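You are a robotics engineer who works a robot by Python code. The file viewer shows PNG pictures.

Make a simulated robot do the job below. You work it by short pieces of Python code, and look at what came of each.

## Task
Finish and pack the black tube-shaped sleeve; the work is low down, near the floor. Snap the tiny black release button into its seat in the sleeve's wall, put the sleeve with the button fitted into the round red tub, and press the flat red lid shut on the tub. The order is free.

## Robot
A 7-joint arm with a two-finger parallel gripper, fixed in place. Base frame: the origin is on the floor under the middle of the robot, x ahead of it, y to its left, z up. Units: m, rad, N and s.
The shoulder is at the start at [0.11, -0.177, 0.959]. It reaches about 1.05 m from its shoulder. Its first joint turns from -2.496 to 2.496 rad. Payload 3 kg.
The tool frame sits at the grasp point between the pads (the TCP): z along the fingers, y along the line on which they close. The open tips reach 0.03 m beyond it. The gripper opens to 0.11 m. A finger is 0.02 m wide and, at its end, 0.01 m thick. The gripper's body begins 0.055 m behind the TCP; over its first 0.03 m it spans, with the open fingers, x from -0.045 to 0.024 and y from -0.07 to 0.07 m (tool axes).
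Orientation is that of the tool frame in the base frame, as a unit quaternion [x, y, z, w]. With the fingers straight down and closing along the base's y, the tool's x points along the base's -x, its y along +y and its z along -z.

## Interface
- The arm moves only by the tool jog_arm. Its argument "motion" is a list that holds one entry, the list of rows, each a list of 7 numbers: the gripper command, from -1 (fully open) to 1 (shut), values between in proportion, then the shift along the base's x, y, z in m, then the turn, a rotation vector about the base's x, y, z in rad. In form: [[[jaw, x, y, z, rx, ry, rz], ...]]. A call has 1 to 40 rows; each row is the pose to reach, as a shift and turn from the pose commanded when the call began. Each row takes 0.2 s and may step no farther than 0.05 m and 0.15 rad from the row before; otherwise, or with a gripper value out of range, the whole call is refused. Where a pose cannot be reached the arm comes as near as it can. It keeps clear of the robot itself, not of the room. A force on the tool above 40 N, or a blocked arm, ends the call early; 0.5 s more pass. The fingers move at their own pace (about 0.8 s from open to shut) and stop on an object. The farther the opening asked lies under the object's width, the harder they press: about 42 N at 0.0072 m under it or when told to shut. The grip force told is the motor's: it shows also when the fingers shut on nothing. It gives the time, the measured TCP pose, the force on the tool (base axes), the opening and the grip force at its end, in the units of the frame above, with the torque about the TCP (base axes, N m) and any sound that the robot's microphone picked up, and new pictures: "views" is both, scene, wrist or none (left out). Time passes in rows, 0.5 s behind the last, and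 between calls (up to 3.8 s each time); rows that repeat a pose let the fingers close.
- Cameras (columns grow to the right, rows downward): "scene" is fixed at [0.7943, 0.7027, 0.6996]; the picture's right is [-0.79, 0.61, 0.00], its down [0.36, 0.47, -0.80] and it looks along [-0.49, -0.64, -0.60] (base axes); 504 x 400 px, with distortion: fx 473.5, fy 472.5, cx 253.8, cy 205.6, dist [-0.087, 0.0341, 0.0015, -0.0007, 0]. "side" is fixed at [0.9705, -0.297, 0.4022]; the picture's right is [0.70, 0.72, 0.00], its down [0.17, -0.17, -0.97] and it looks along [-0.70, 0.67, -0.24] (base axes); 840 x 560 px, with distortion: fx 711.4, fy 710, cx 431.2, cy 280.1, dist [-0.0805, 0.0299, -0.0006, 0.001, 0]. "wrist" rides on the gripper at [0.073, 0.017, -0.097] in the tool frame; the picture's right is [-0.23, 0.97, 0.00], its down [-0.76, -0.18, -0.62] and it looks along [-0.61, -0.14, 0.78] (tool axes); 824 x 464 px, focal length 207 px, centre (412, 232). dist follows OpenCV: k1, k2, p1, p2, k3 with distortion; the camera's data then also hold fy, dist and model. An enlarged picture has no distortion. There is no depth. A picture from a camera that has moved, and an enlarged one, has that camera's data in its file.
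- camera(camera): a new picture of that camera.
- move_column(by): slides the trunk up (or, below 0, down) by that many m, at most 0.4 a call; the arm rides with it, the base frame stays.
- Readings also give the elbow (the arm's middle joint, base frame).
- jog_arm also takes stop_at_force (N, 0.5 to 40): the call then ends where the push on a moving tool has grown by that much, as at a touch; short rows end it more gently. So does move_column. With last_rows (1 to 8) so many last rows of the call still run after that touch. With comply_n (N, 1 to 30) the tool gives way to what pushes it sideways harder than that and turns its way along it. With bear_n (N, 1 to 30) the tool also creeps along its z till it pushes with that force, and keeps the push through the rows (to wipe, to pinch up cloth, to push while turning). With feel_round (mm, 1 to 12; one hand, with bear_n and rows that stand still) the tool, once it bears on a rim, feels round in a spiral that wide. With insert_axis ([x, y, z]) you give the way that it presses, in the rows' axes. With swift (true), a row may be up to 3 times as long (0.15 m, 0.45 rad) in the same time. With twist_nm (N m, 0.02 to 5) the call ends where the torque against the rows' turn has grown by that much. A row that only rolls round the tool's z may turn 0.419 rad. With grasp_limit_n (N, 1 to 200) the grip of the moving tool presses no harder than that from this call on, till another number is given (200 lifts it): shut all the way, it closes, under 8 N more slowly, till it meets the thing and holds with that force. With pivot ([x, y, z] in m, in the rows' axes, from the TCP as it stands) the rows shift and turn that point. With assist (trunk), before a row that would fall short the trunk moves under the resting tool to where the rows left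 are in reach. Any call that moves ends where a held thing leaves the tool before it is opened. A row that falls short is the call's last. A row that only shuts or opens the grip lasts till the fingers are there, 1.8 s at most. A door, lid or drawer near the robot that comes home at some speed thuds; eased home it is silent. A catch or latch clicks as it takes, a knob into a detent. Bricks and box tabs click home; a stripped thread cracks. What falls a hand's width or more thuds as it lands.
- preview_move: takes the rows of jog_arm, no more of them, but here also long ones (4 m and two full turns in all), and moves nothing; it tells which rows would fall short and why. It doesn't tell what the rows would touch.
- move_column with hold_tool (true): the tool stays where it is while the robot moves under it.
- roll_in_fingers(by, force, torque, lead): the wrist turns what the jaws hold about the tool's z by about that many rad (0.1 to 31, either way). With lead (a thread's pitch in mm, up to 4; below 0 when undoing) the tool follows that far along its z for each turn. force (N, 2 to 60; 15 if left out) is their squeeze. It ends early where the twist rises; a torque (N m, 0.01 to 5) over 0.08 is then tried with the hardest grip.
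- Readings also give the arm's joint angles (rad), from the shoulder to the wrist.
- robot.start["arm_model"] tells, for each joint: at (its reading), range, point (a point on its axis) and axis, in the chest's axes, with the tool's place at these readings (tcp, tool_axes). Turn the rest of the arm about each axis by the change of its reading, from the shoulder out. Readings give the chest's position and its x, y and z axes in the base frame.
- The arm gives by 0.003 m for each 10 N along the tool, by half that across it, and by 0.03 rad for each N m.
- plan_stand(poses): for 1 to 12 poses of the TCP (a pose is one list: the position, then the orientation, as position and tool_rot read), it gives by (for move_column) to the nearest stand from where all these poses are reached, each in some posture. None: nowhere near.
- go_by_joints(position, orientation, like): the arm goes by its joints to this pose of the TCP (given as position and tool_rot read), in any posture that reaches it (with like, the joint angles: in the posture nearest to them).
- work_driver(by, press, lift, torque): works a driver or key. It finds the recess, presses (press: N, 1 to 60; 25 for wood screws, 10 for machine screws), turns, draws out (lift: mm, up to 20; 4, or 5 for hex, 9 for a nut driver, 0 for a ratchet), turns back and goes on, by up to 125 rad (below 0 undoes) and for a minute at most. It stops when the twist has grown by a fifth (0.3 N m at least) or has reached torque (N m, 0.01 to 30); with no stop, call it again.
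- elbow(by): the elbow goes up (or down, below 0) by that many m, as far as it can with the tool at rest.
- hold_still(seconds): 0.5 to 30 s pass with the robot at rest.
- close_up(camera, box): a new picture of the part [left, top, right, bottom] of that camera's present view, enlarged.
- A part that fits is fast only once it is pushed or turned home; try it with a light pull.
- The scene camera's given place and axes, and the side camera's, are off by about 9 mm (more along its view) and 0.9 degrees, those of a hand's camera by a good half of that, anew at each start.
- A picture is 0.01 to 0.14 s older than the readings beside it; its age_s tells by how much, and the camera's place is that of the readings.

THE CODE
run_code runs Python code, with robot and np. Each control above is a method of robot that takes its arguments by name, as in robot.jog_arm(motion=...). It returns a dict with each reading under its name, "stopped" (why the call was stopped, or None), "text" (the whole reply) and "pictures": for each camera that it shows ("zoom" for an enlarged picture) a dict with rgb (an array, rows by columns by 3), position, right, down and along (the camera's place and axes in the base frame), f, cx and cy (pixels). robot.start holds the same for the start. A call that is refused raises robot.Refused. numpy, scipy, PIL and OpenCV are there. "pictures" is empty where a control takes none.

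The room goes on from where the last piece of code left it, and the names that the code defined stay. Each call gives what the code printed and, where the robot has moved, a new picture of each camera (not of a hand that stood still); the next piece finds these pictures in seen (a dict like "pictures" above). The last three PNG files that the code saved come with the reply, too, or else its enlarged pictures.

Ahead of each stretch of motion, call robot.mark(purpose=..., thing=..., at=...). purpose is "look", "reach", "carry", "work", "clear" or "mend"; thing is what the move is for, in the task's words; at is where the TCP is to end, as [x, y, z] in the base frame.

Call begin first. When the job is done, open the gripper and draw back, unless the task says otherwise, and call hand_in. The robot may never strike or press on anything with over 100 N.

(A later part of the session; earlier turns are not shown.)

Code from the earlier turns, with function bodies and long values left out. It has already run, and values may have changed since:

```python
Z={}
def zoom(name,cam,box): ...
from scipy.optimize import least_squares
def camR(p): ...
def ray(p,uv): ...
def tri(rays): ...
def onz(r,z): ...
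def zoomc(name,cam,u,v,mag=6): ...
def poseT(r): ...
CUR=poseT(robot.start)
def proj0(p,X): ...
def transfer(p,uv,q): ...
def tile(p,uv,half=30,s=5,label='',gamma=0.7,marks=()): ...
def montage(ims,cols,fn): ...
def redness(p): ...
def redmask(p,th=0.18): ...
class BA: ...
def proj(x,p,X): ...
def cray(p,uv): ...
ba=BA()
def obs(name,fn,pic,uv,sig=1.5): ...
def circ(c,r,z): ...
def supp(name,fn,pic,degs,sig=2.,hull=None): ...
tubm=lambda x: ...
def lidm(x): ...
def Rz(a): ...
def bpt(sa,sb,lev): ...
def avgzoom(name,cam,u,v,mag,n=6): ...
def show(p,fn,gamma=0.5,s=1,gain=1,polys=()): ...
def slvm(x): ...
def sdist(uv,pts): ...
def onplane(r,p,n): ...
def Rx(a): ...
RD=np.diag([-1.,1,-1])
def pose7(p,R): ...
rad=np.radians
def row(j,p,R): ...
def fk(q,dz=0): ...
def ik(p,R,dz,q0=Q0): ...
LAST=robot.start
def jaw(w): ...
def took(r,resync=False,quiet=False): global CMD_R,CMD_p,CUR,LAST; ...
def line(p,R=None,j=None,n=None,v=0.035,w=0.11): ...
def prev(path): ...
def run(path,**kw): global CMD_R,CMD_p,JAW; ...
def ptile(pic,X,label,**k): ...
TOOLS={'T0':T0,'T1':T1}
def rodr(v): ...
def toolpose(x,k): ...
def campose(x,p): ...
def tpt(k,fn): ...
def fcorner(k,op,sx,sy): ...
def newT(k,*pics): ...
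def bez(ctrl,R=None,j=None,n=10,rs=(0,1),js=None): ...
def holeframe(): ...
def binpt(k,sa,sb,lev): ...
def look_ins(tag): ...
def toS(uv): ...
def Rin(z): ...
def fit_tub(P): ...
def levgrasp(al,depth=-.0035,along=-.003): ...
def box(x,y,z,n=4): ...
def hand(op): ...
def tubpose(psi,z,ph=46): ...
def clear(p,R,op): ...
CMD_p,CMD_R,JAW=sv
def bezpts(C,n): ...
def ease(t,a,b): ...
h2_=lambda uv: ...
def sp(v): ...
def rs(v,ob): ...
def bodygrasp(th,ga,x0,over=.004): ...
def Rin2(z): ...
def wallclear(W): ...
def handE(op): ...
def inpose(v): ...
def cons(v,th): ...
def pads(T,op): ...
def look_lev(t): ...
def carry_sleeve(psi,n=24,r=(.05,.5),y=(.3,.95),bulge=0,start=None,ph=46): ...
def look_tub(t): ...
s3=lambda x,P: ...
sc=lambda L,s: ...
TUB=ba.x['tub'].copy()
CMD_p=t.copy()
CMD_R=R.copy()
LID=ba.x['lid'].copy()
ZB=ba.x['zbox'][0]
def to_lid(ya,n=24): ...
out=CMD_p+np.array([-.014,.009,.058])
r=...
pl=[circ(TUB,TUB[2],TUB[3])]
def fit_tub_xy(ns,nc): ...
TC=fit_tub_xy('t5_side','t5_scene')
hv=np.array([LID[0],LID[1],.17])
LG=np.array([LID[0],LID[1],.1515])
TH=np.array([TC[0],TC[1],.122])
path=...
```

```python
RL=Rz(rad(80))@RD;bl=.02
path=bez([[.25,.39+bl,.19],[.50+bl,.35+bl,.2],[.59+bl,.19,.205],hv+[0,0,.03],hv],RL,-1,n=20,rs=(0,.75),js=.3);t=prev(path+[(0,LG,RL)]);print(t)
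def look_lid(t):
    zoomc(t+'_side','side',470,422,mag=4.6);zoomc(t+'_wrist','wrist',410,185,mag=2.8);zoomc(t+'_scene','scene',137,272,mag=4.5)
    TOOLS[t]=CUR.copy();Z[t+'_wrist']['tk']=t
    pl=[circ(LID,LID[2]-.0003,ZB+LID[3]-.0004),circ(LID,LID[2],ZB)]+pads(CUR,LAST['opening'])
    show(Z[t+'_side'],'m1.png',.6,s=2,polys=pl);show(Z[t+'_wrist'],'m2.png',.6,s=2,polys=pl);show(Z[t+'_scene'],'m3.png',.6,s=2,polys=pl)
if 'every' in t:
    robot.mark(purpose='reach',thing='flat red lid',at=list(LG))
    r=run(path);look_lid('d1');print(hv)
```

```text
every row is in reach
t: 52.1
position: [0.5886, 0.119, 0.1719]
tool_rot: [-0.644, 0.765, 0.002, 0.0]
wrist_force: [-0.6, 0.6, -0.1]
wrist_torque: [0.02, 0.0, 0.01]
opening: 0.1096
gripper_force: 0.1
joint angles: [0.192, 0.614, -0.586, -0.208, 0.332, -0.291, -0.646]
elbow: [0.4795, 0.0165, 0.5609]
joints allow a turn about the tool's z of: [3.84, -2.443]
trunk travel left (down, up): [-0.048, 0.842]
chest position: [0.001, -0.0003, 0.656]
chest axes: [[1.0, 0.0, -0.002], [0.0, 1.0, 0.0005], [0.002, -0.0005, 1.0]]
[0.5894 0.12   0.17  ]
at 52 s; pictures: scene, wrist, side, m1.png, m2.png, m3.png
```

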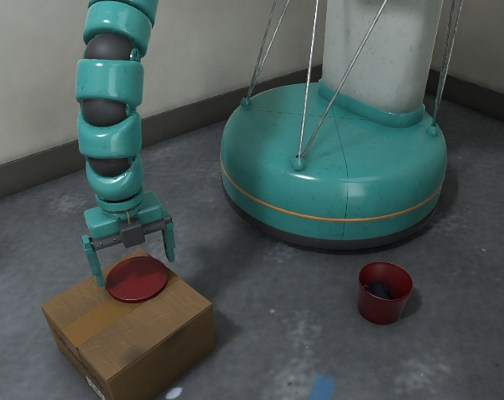

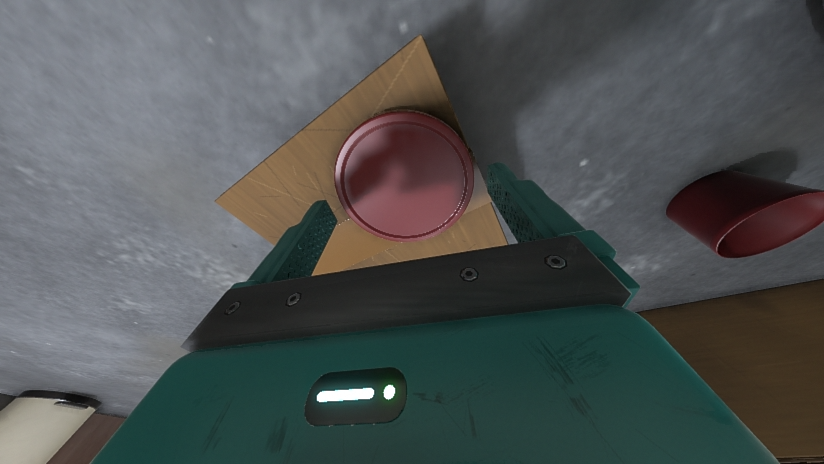

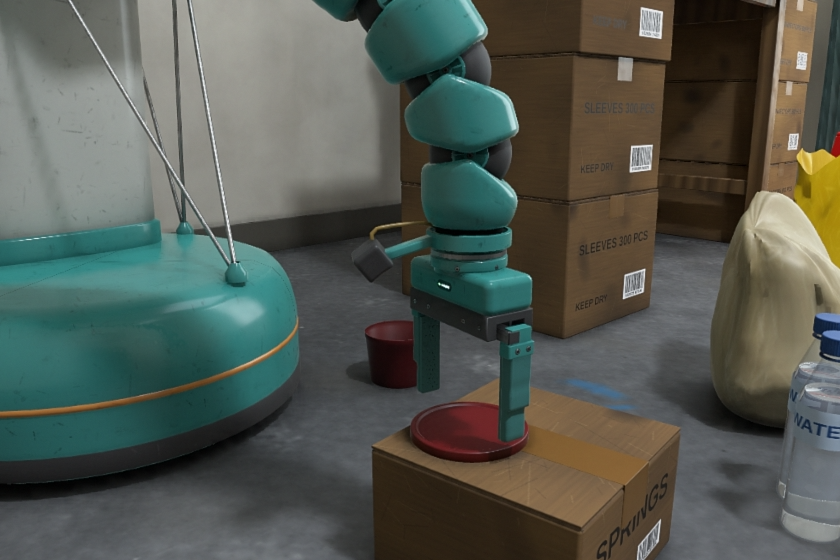

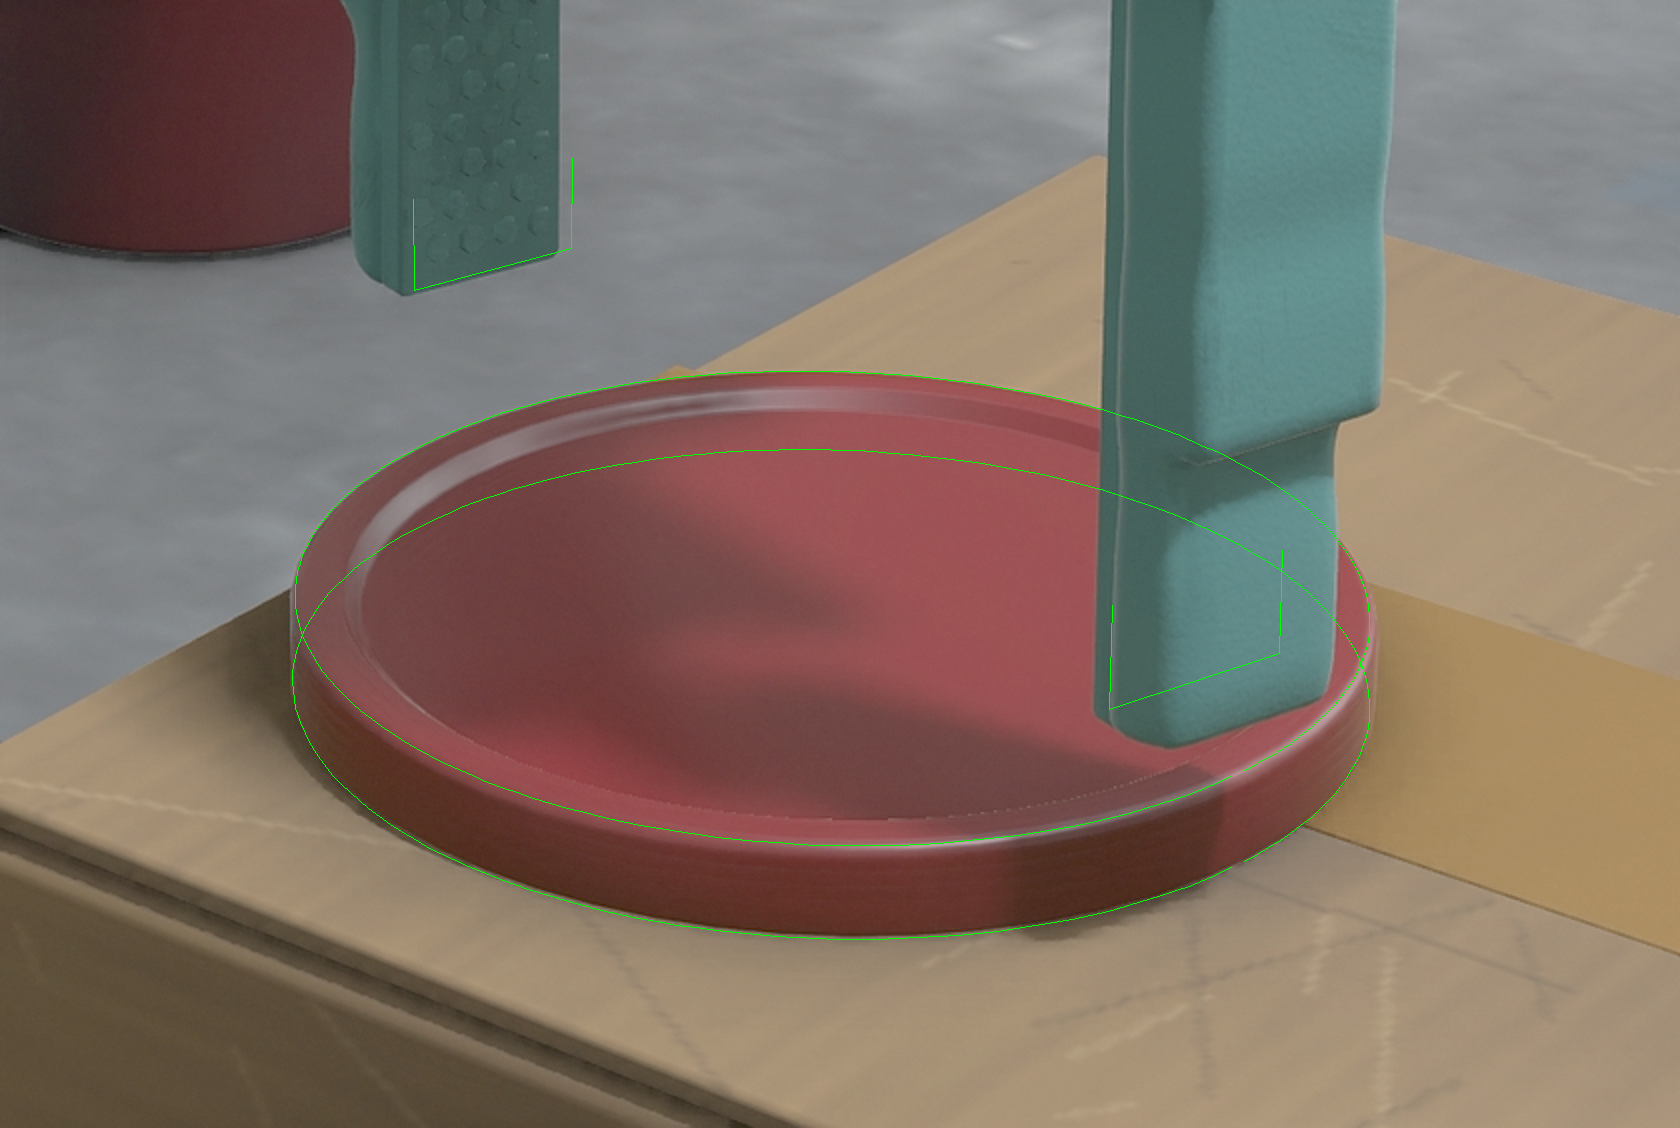

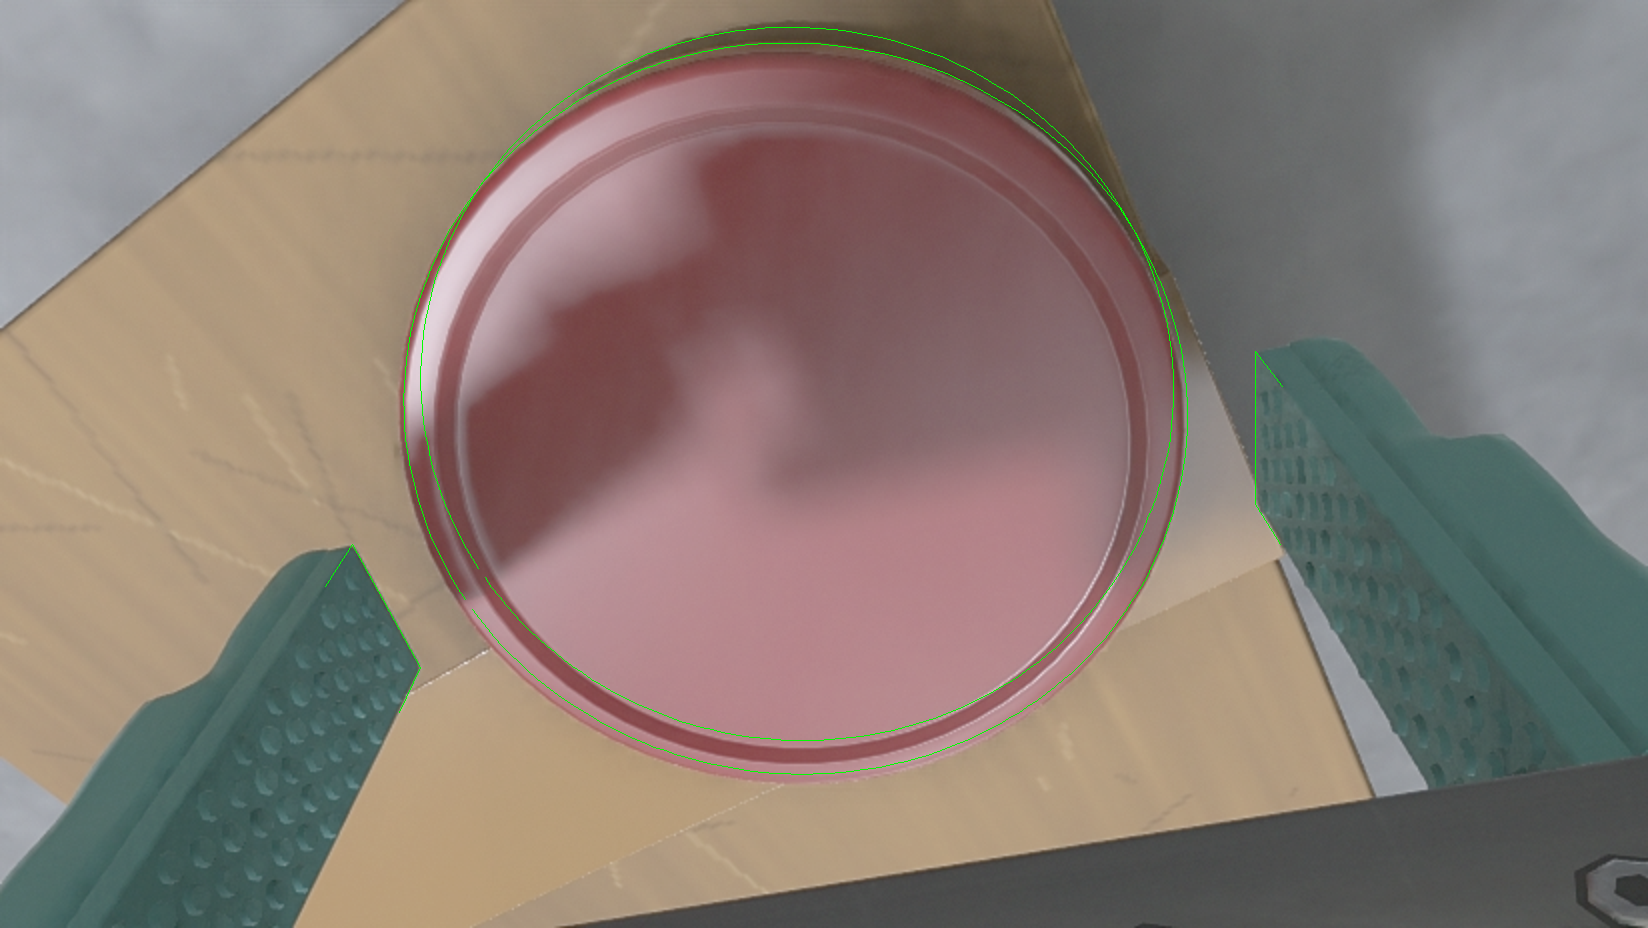

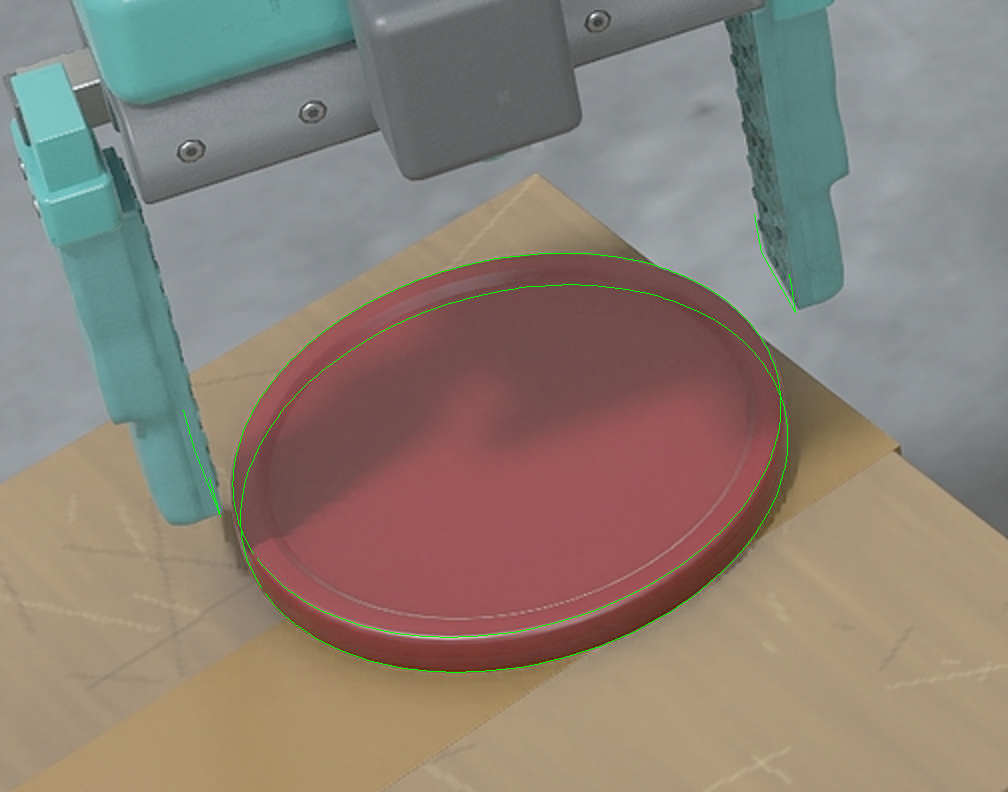

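```python
ba.var('d1',np.zeros(6),[.002]*3+[.001]*3);OP=LAST['opening']
for pic,uv,sx,sy in [('d1_side',sc((402,296),2),1,1),('d1_side',sc((560,254),2),-1,1),('d1_side',sc((1094,713),2),1,-1),('d1_scene',sc((221,516),2),-1,-1),('d1_scene',sc((796,310),2),-1,1)]: obs('f',fcorner('d1',OP,sx,sy),pic,uv,1.5)
lw=sc([(400,420),(440,250),(600,92),(960,95),(1130,240),(1184,440),(1118,628),(960,755),(790,783),(620,745),(492,649)],2)
ba.res.append(('lid@d1',lambda x:sdist(proj(x,Z['d1_wrist'],lidm(x)),lw)/3))
ba.solve(verbose=False);print([np.round(r(ba.x),1) for n,r in ba.res[-6:]])
LID=ba.x['lid'].copy();ZB=ba.x['zbox'][0];R,t=toolpose(ba.x,'d1');print(LID,ZB,t,ba.x['d1'],ba.x['tub'])
if np.linalg.norm(t-CMD_p)<.005:
    CMD_p=t.copy();LG=np.array([LID[0],LID[1],ZB+.0318])
    r=run(bez([LG+[0,0,.014],LG],RL,n=6),stop_at_force=4);look_lid('d2');print(LG)
```

```text
[array([-0.1, -0. ]), array([-0.1, -0.1]), array([0.2, 0.7]), array([ 0.9, -1.1]), array([0.2, 0. ]), array([ 0.2,  0.3,  0. , -1.7, -0. ,  0. ,  0.1,  0.6,  0.1,  0.4,  0.3])]
[0.5896 0.1202 0.0518 0.0094] 0.11952603460921615 [0.5879 0.1181 0.1715] [-0.0005  0.     -0.0001 -0.0007 -0.0009 -0.0004] [0.2208 0.3579 0.0488 0.077  0.0411]
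t: 53.6
position: [0.5909, 0.1202, 0.151]
tool_rot: [-0.644, 0.765, 0.002, 0.0]
wrist_force: [-0.1, 0.1, -0.4]
wrist_torque: [0.02, 0.02, -0.01]
opening: 0.1096
gripper_force: 0.0
joint angles: [0.131, 0.592, -0.531, -0.209, 0.237, -0.281, -0.635]
elbow: [0.4854, 0.0189, 0.5468]
joints allow a turn about the tool's z of: [3.665, -2.443]
trunk travel left (down, up): [-0.048, 0.842]
chest position: [0.001, -0.0003, 0.656]
chest axes: [[1.0, 0.0, -0.002], [0.0, 1.0, 0.0005], [0.002, -0.0005, 1.0]]
[0.5896 0.1202 0.1513]
at 54 s; pictures: scene, wrist, side, m1.png, m2.png, m3.png
```

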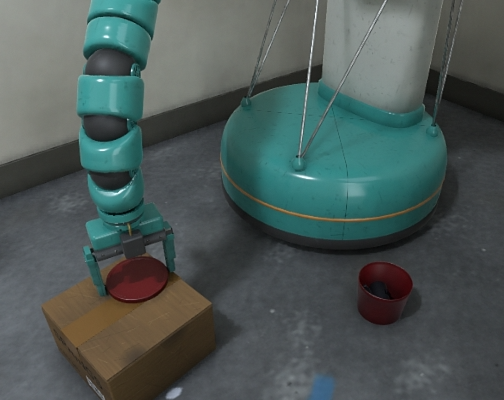

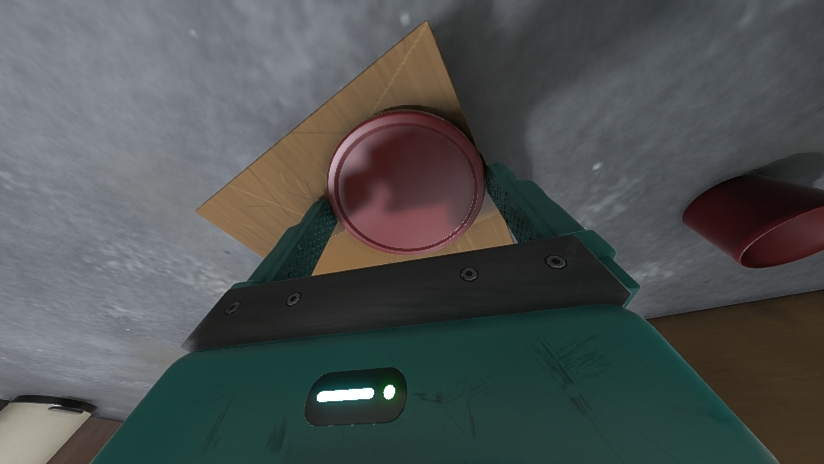

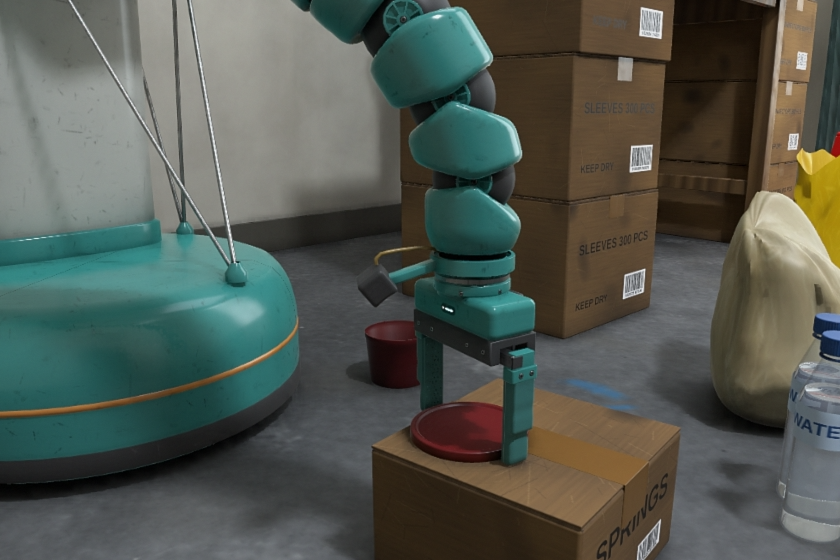

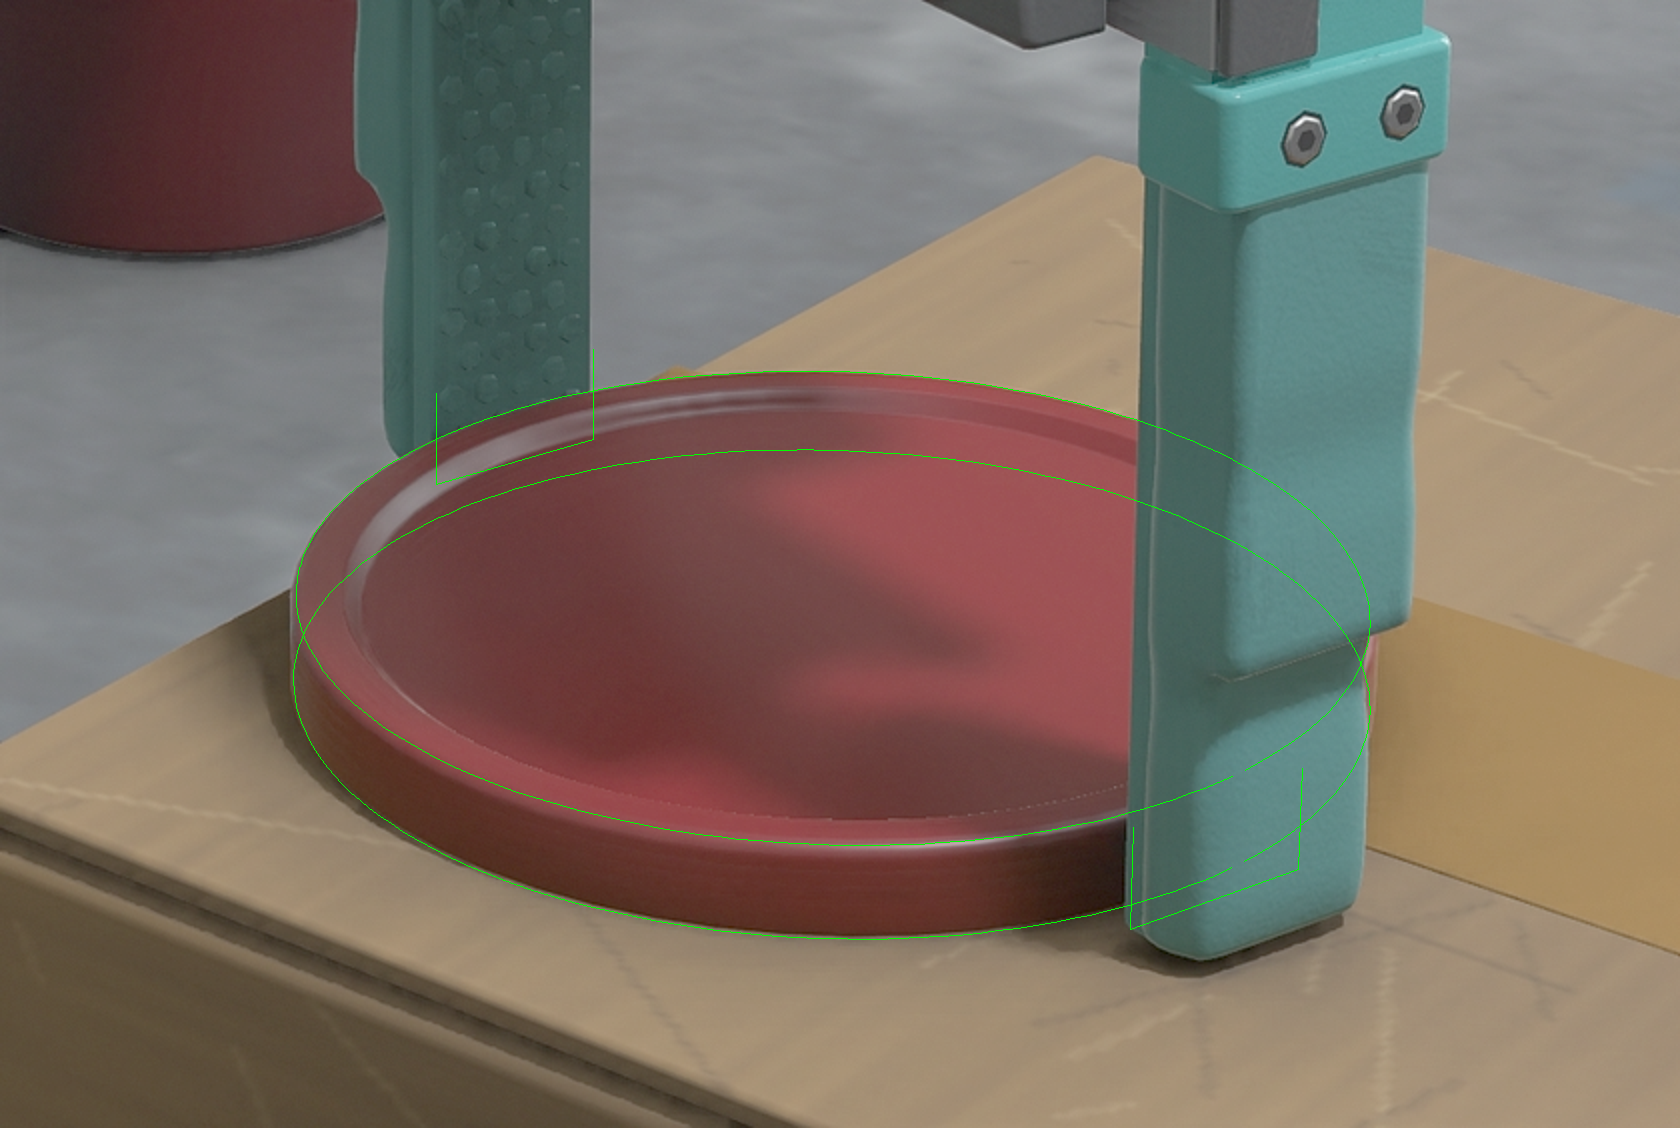

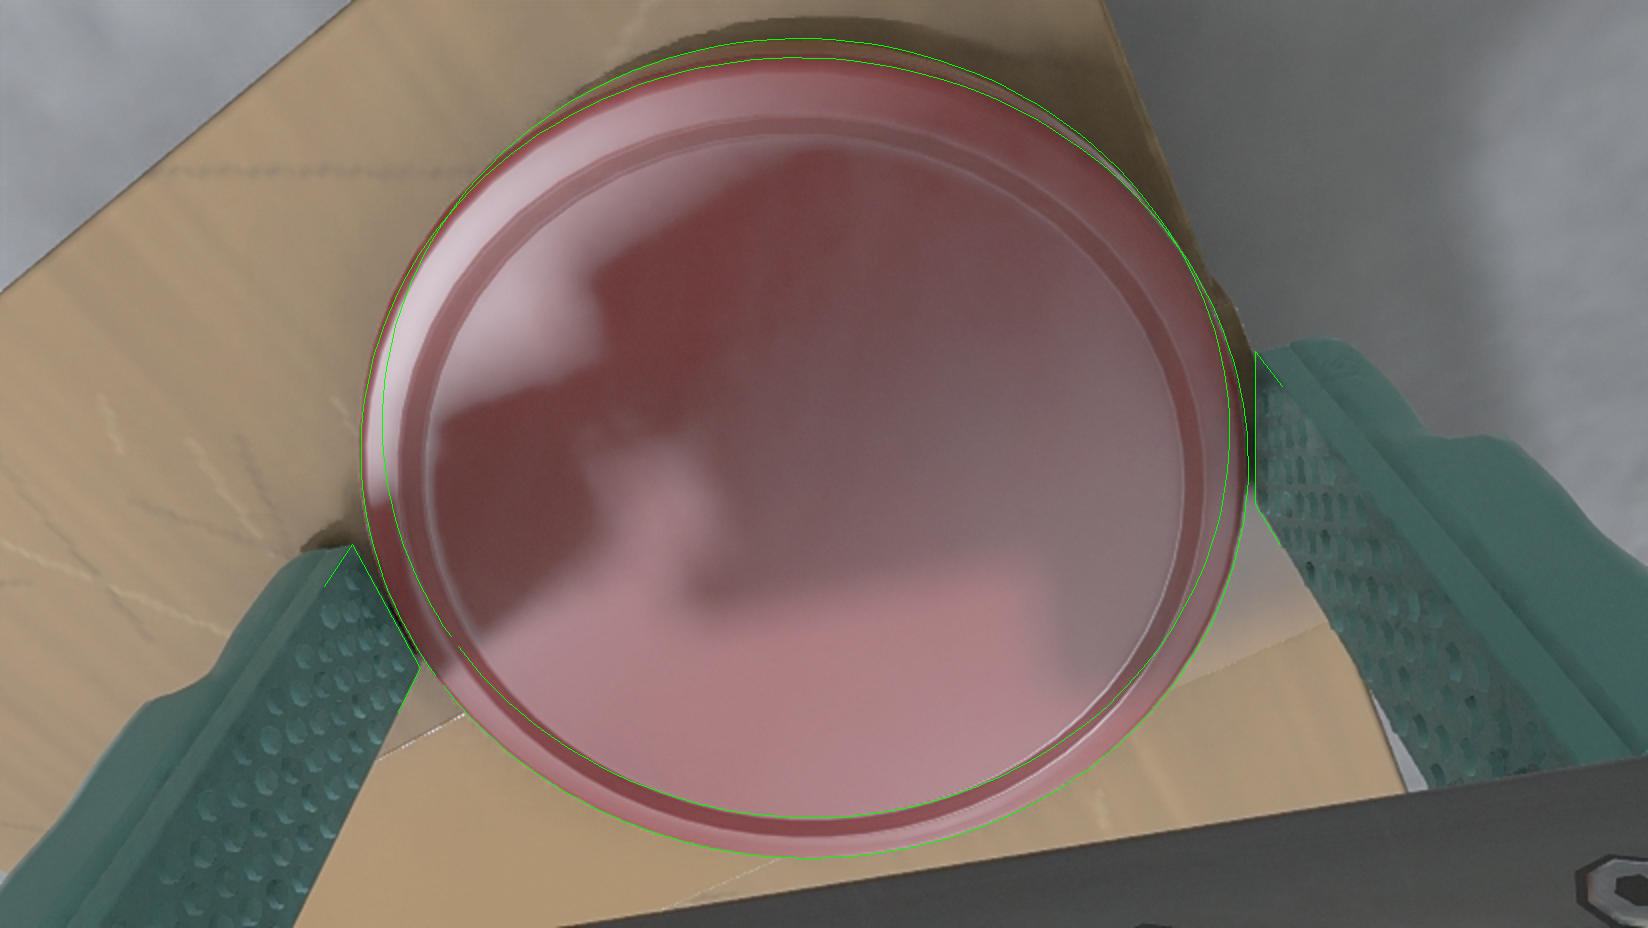

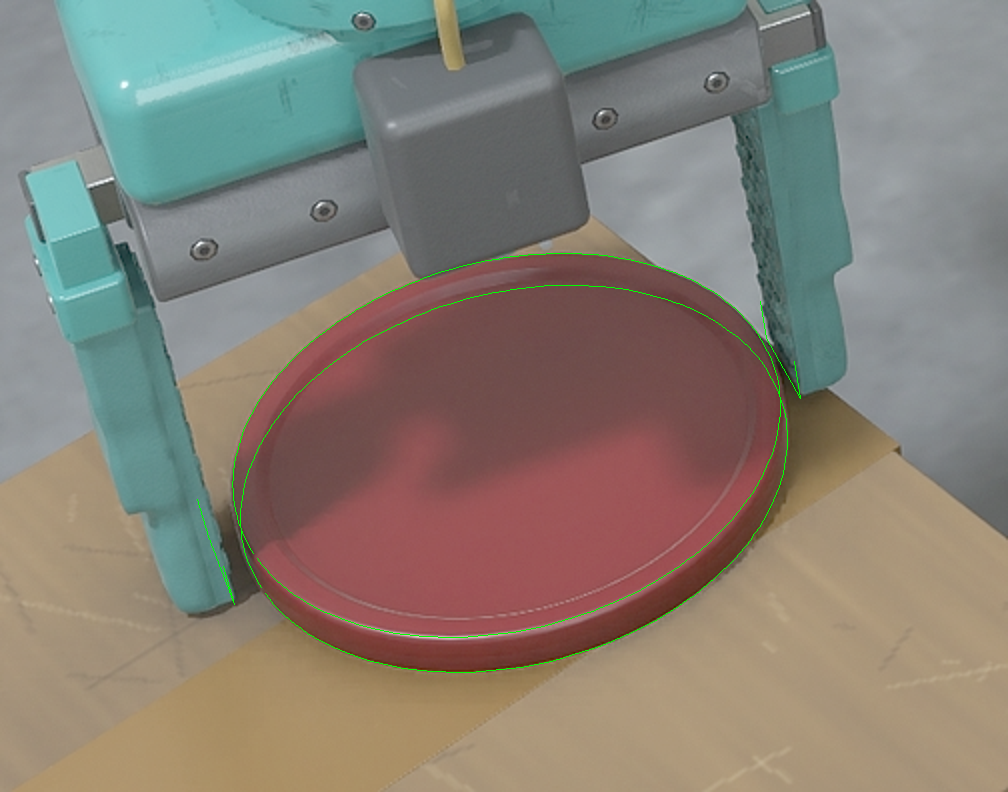

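```python
JL=jaw(.0975)
r=run([(JL,LG-[.0006,0,0],RL),(JL,LG-[.0006,0,0],RL)])
TUB=ba.x['tub'].copy();TC=fit_tub_xy('t5_side','t5_scene');TUB[:2]=TC
TH=np.array([TC[0],TC[1],.118])
path=bez([CMD_p+[0,0,.06],[.59,.29,.2],[.35,.42,.17],TH+[0,0,.04],TH],RL,n=22);t=prev(path+[(0,TH-[0,0,.03],RL)]);print(t)
print(np.array([p for j,p,R in path]))
def lidpolys(c): return [circ(c,LID[2]-.0003,c[2]+LID[3]-.0004),circ(c,LID[2],c[2])]
def look_on(t,c=None):
    zoomc(t+'_side','side',398,340,mag=7);zoomc(t+'_wrist','wrist',410,185,mag=2.8);zoomc(t+'_scene','scene',386,285,mag=5)
    TOOLS[t]=CUR.copy();Z[t+'_wrist']['tk']=t
    pl=lidpolys(CUR[:3,3]+CUR[:3,2]*.0316 if c is None else c)+[circ(TUB,TUB[2],TUB[3])]
    show(Z[t+'_side'],'m1.png',.5,s=2,polys=pl);show(Z[t+'_wrist'],'m2.png',.6,s=2,polys=pl);show(Z[t+'_scene'],'m3.png',.5,s=3,polys=pl)
if 'every' in t and r['gripper_force']>20 and .1<r['opening']<.106:
    robot.mark(purpose='carry',thing='flat red lid',at=[TC[0],TC[1],.103])
    r=run(path);look_on('e1');print(TH)
```

```text
t: 54.7
position: [0.59, 0.1202, 0.1507]
tool_rot: [-0.644, 0.765, 0.003, 0.0]
wrist_force: [-0.3, -1.4, -0.3]
wrist_torque: [-0.02, 0.0, -0.01]
opening: 0.1037
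gripper_force: 33.3
joint angles: [0.129, 0.59, -0.529, -0.209, 0.236, -0.281, -0.635]
elbow: [0.4836, 0.0192, 0.5479]
joints allow a turn about the tool's z of: [3.665, -2.443]
trunk travel left (down, up): [-0.048, 0.842]
chest position: [0.001, -0.0003, 0.656]
chest axes: [[1.0, 0.0, -0.002], [0.0, 1.0, 0.0005], [0.002, -0.0005, 1.0]]
[-0.1 -0.3 -0.2 -0.3 -0.1  0.4 -0.2  0.1  0.5  0.5 -0.1 -0.2 -0.1 -0.3 -0.3 -0.   0.1  0.7  0.  -0.3 -0.3 -0.3 -0.4 -0.7  0.9  0.2 -0.3 -0.6 -0.5 -0.9 -0.
 -0.2 -0.3 -0.6 -0.4  0.1]
every row is in reach
[[0.589  0.1203 0.1544]
 [0.5888 0.1231 0.1628]
 [0.5874 0.1325 0.173 ]
 [0.5833 0.1488 0.1811]
 [0.5755 0.1695 0.1864]
 [0.5638 0.1927 0.1894]
 [0.5481 0.2172 0.1905]
 [0.5286 0.2418 0.1901]
 [0.5055 0.2657 0.1885]
 [0.4796 0.288  0.1858]
 [0.4513 0.3081 0.1824]
 [0.4213 0.3256 0.1784]
 [0.3905 0.3401 0.1739]
 [0.3597 0.3514 0.1689]
 [0.3297 0.3593 0.1636]
 [0.3016 0.364  0.1578]
 [0.2762 0.3657 0.1516]
 [0.2545 0.365  0.1448]
 [0.2376 0.3625 0.1372]
 [0.2267 0.3597 0.1288]
 [0.2228 0.3583 0.1211]
 [0.2225 0.3581 0.118 ]]
t: 59.6
position: [0.2238, 0.3584, 0.1175]
tool_rot: [-0.644, 0.765, 0.002, 0.0]
wrist_force: [-0.6, -0.2, 0.0]
wrist_torque: [-0.02, -0.01, -0.05]
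opening: 0.1037
gripper_force: 33.4
joint angles: [-0.653, 0.562, -0.536, -0.213, 0.145, -0.258, 0.218]
elbow: [0.2296, 0.2205, 0.52]
joints allow a turn about the tool's z of: [2.967, -3.316]
trunk travel left (down, up): [-0.048, 0.842]
chest position: [-0.0, 0.0004, 0.6562]
chest axes: [[1.0, 0.0, -0.0008], [0.0, 1.0, -0.0005], [0.0008, 0.0005, 1.0]]
[0.2225 0.3581 0.118 ]
at 60 s; pictures: scene, wrist, side, m1.png, m2.png, m3.png
```

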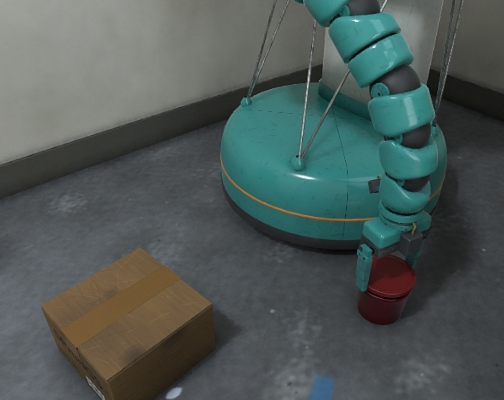

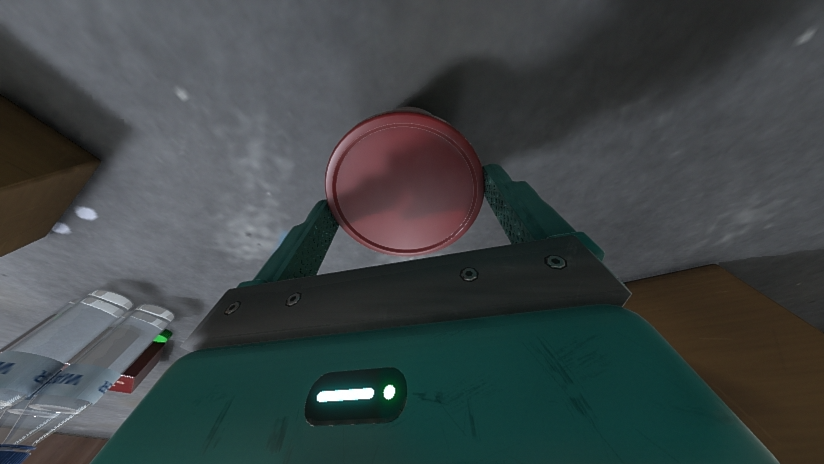

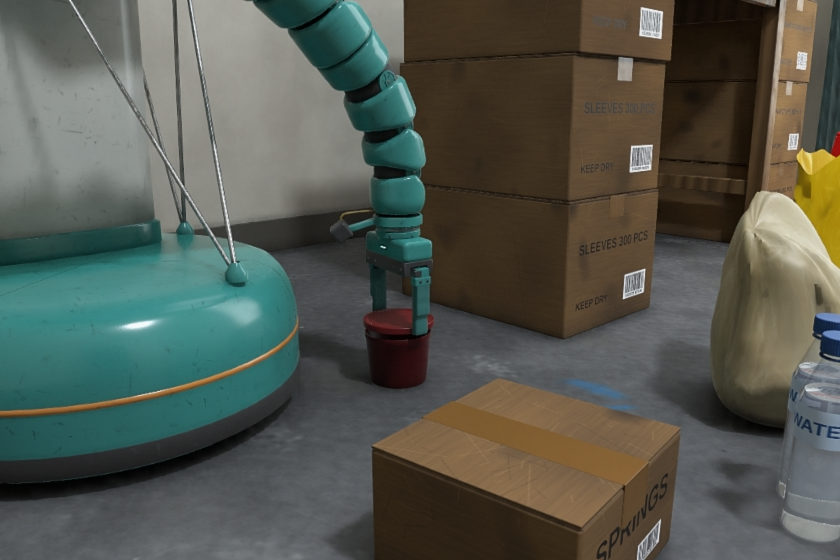

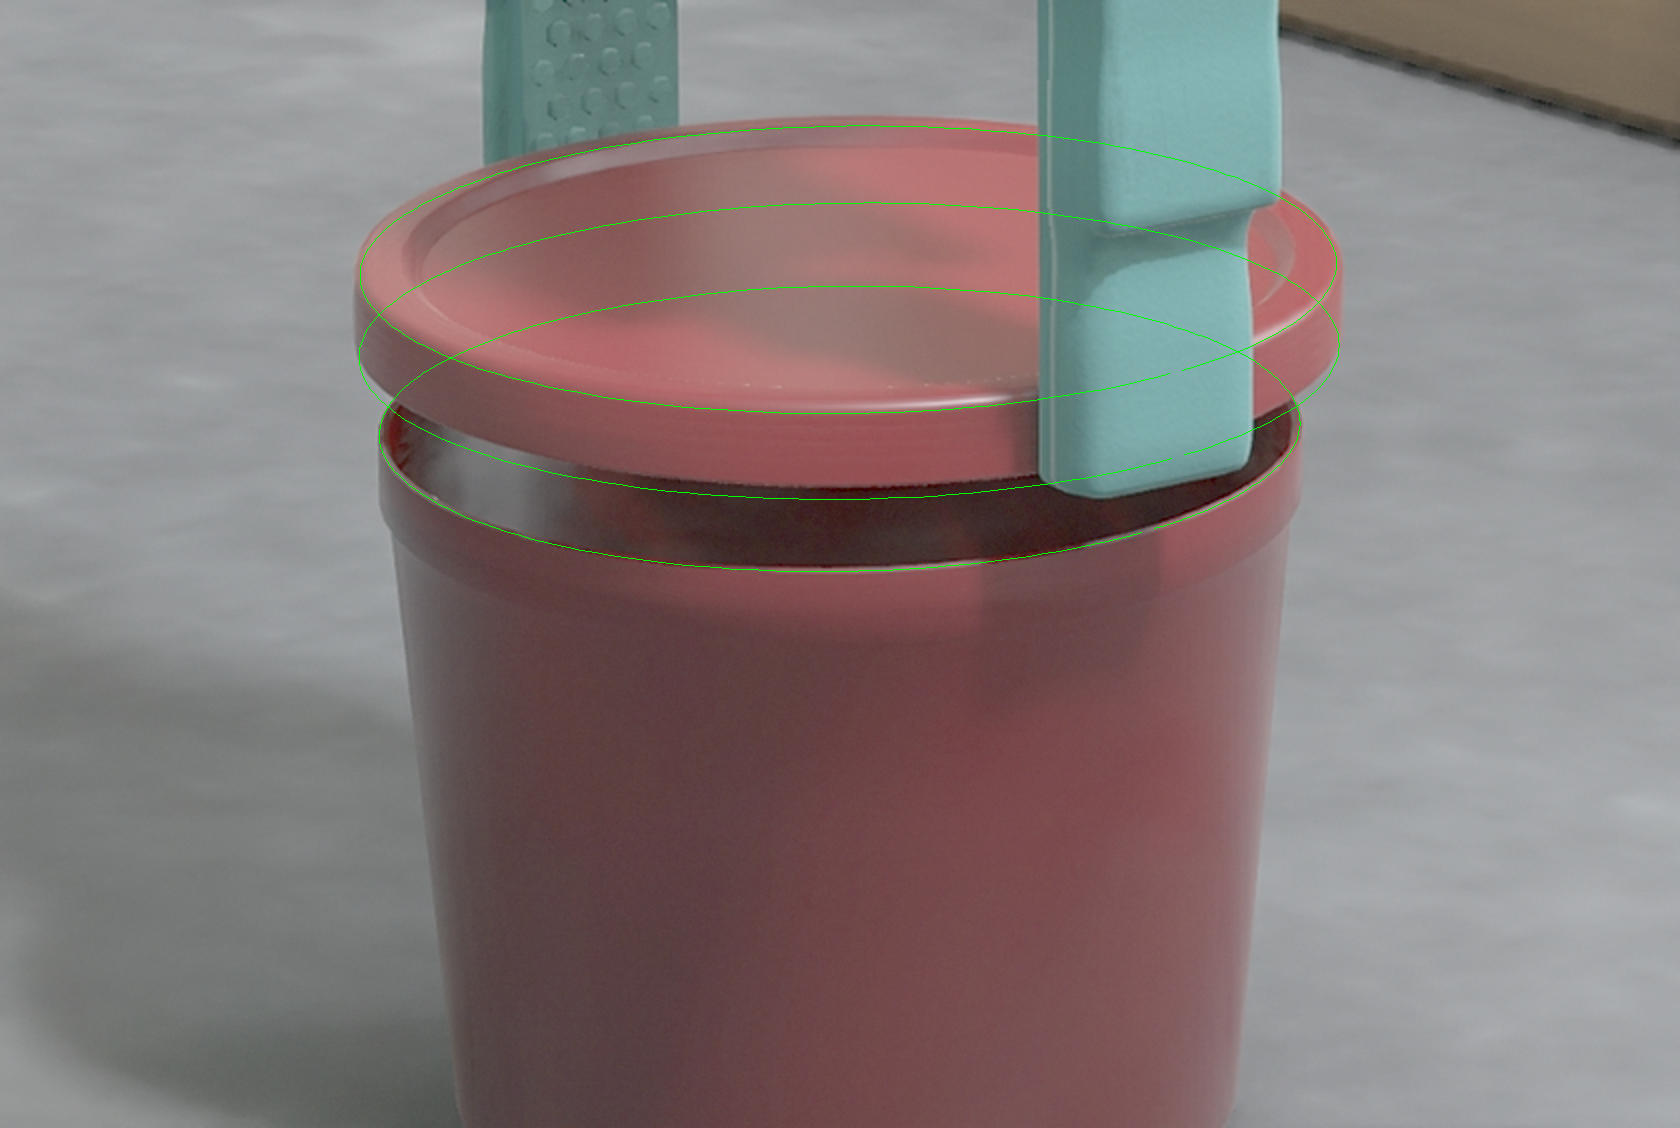

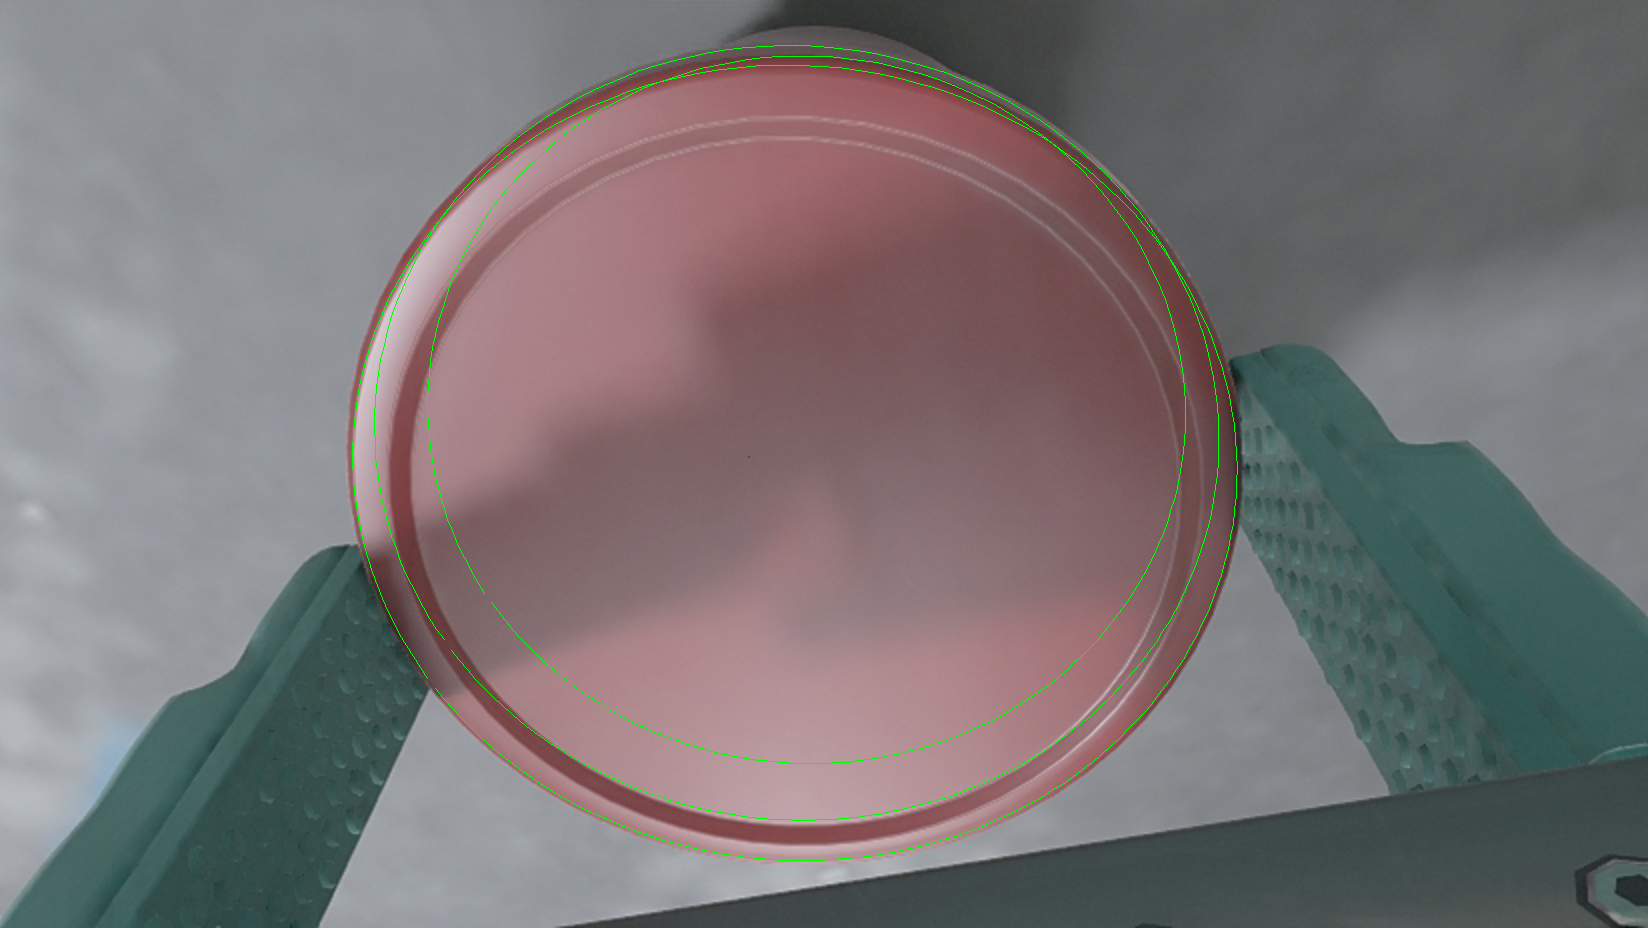

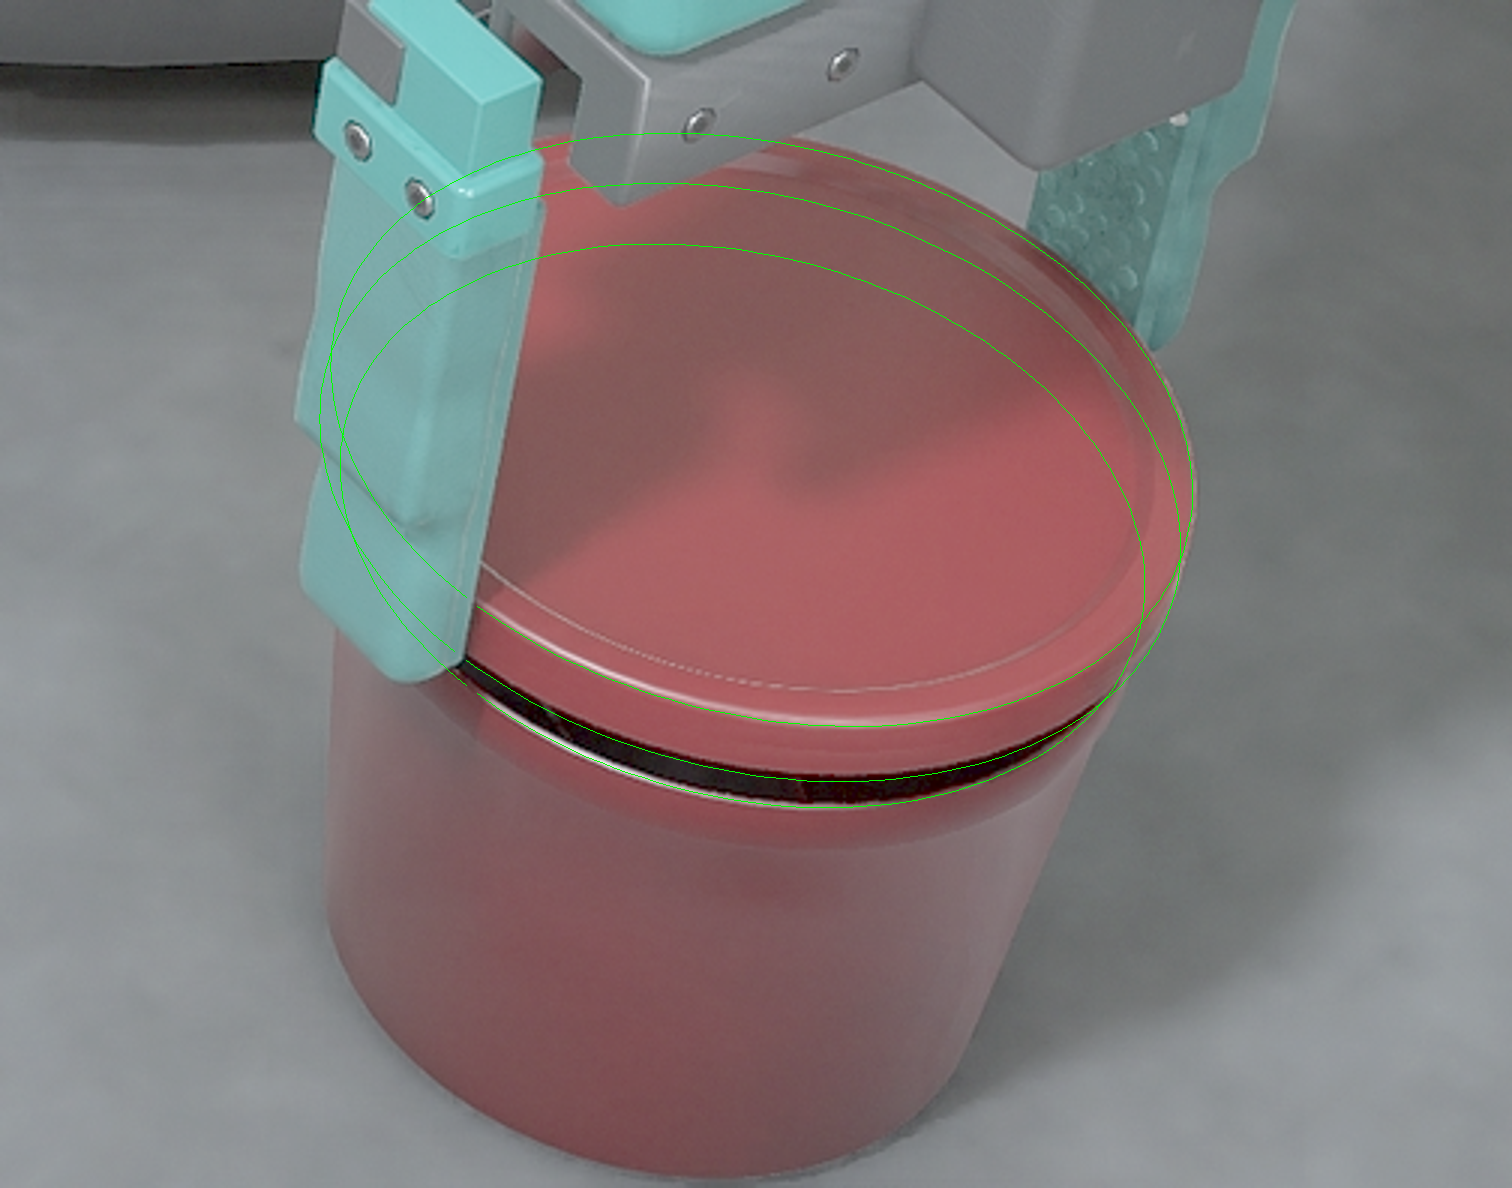

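```python
def lidpts(v):
    R_,h,r_=v[3],v[4],.0013
    P=np.concatenate([circ((0,0),R_-.0001,.0001)]+[circ((0,0),R_-r_+r_*np.cos(a),h-r_+r_*np.sin(a)) for a in (0,.5,1,1.57)])
    return P@rodr([v[5],v[6],0]).T+v[:3]
def fit_lid(sil,z0):
    f=lambda v:np.r_[np.concatenate([sdist(proj(ba.x,Z[n],lidpts(v)),P) for n,P in sil.items()]),(v[3]-.0521)/.0003,(v[4]-.0092)/.0002,v[5:]/.01]
    o=least_squares(f,[TC[0],TC[1],z0,.052,.0093,0,0],x_scale=.001,loss='soft_l1');print(o.fun.round(1));print(o.x,'offset mm',(o.x[:2]-TC)*1000);return o.x
LV=fit_lid({'e1_side':sc([(354,290),(355,340),(390,397),(520,454),(660,478),(830,487),(1020,475),(1270,404),(1342,330),(1343,275),(1300,200),(1020,122),(860,115),(700,124),(460,174),(385,216)],2),
 'e1_scene':sc([(550,136),(810,139),(920,174),(1020,226),(1165,372),(1198,490),(1184,565),(1150,650),(1080,714),(960,764),(840,776),(700,760),(580,721),(480,665)],3)},.087)
```

```text
[-0.3  0.  -0.4  0.7  0.3  0.1 -0.4 -3.3  0.1  0.1 -0.5  0.2 -0.  -0.4  0.3  0.   0.4  0.2  0.   0.1  0.2  0.  -0.3  0.3 -0.2  0.3  0.2  0.3  0.5  0.4  0.3
  0.  -0.2  0.1]
[ 0.2238  0.3584  0.0872  0.0522  0.0092 -0.0024  0.0006] offset mm [1.3055 0.2578]
at 60 s; pictures: none, as the robot has not moved
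```

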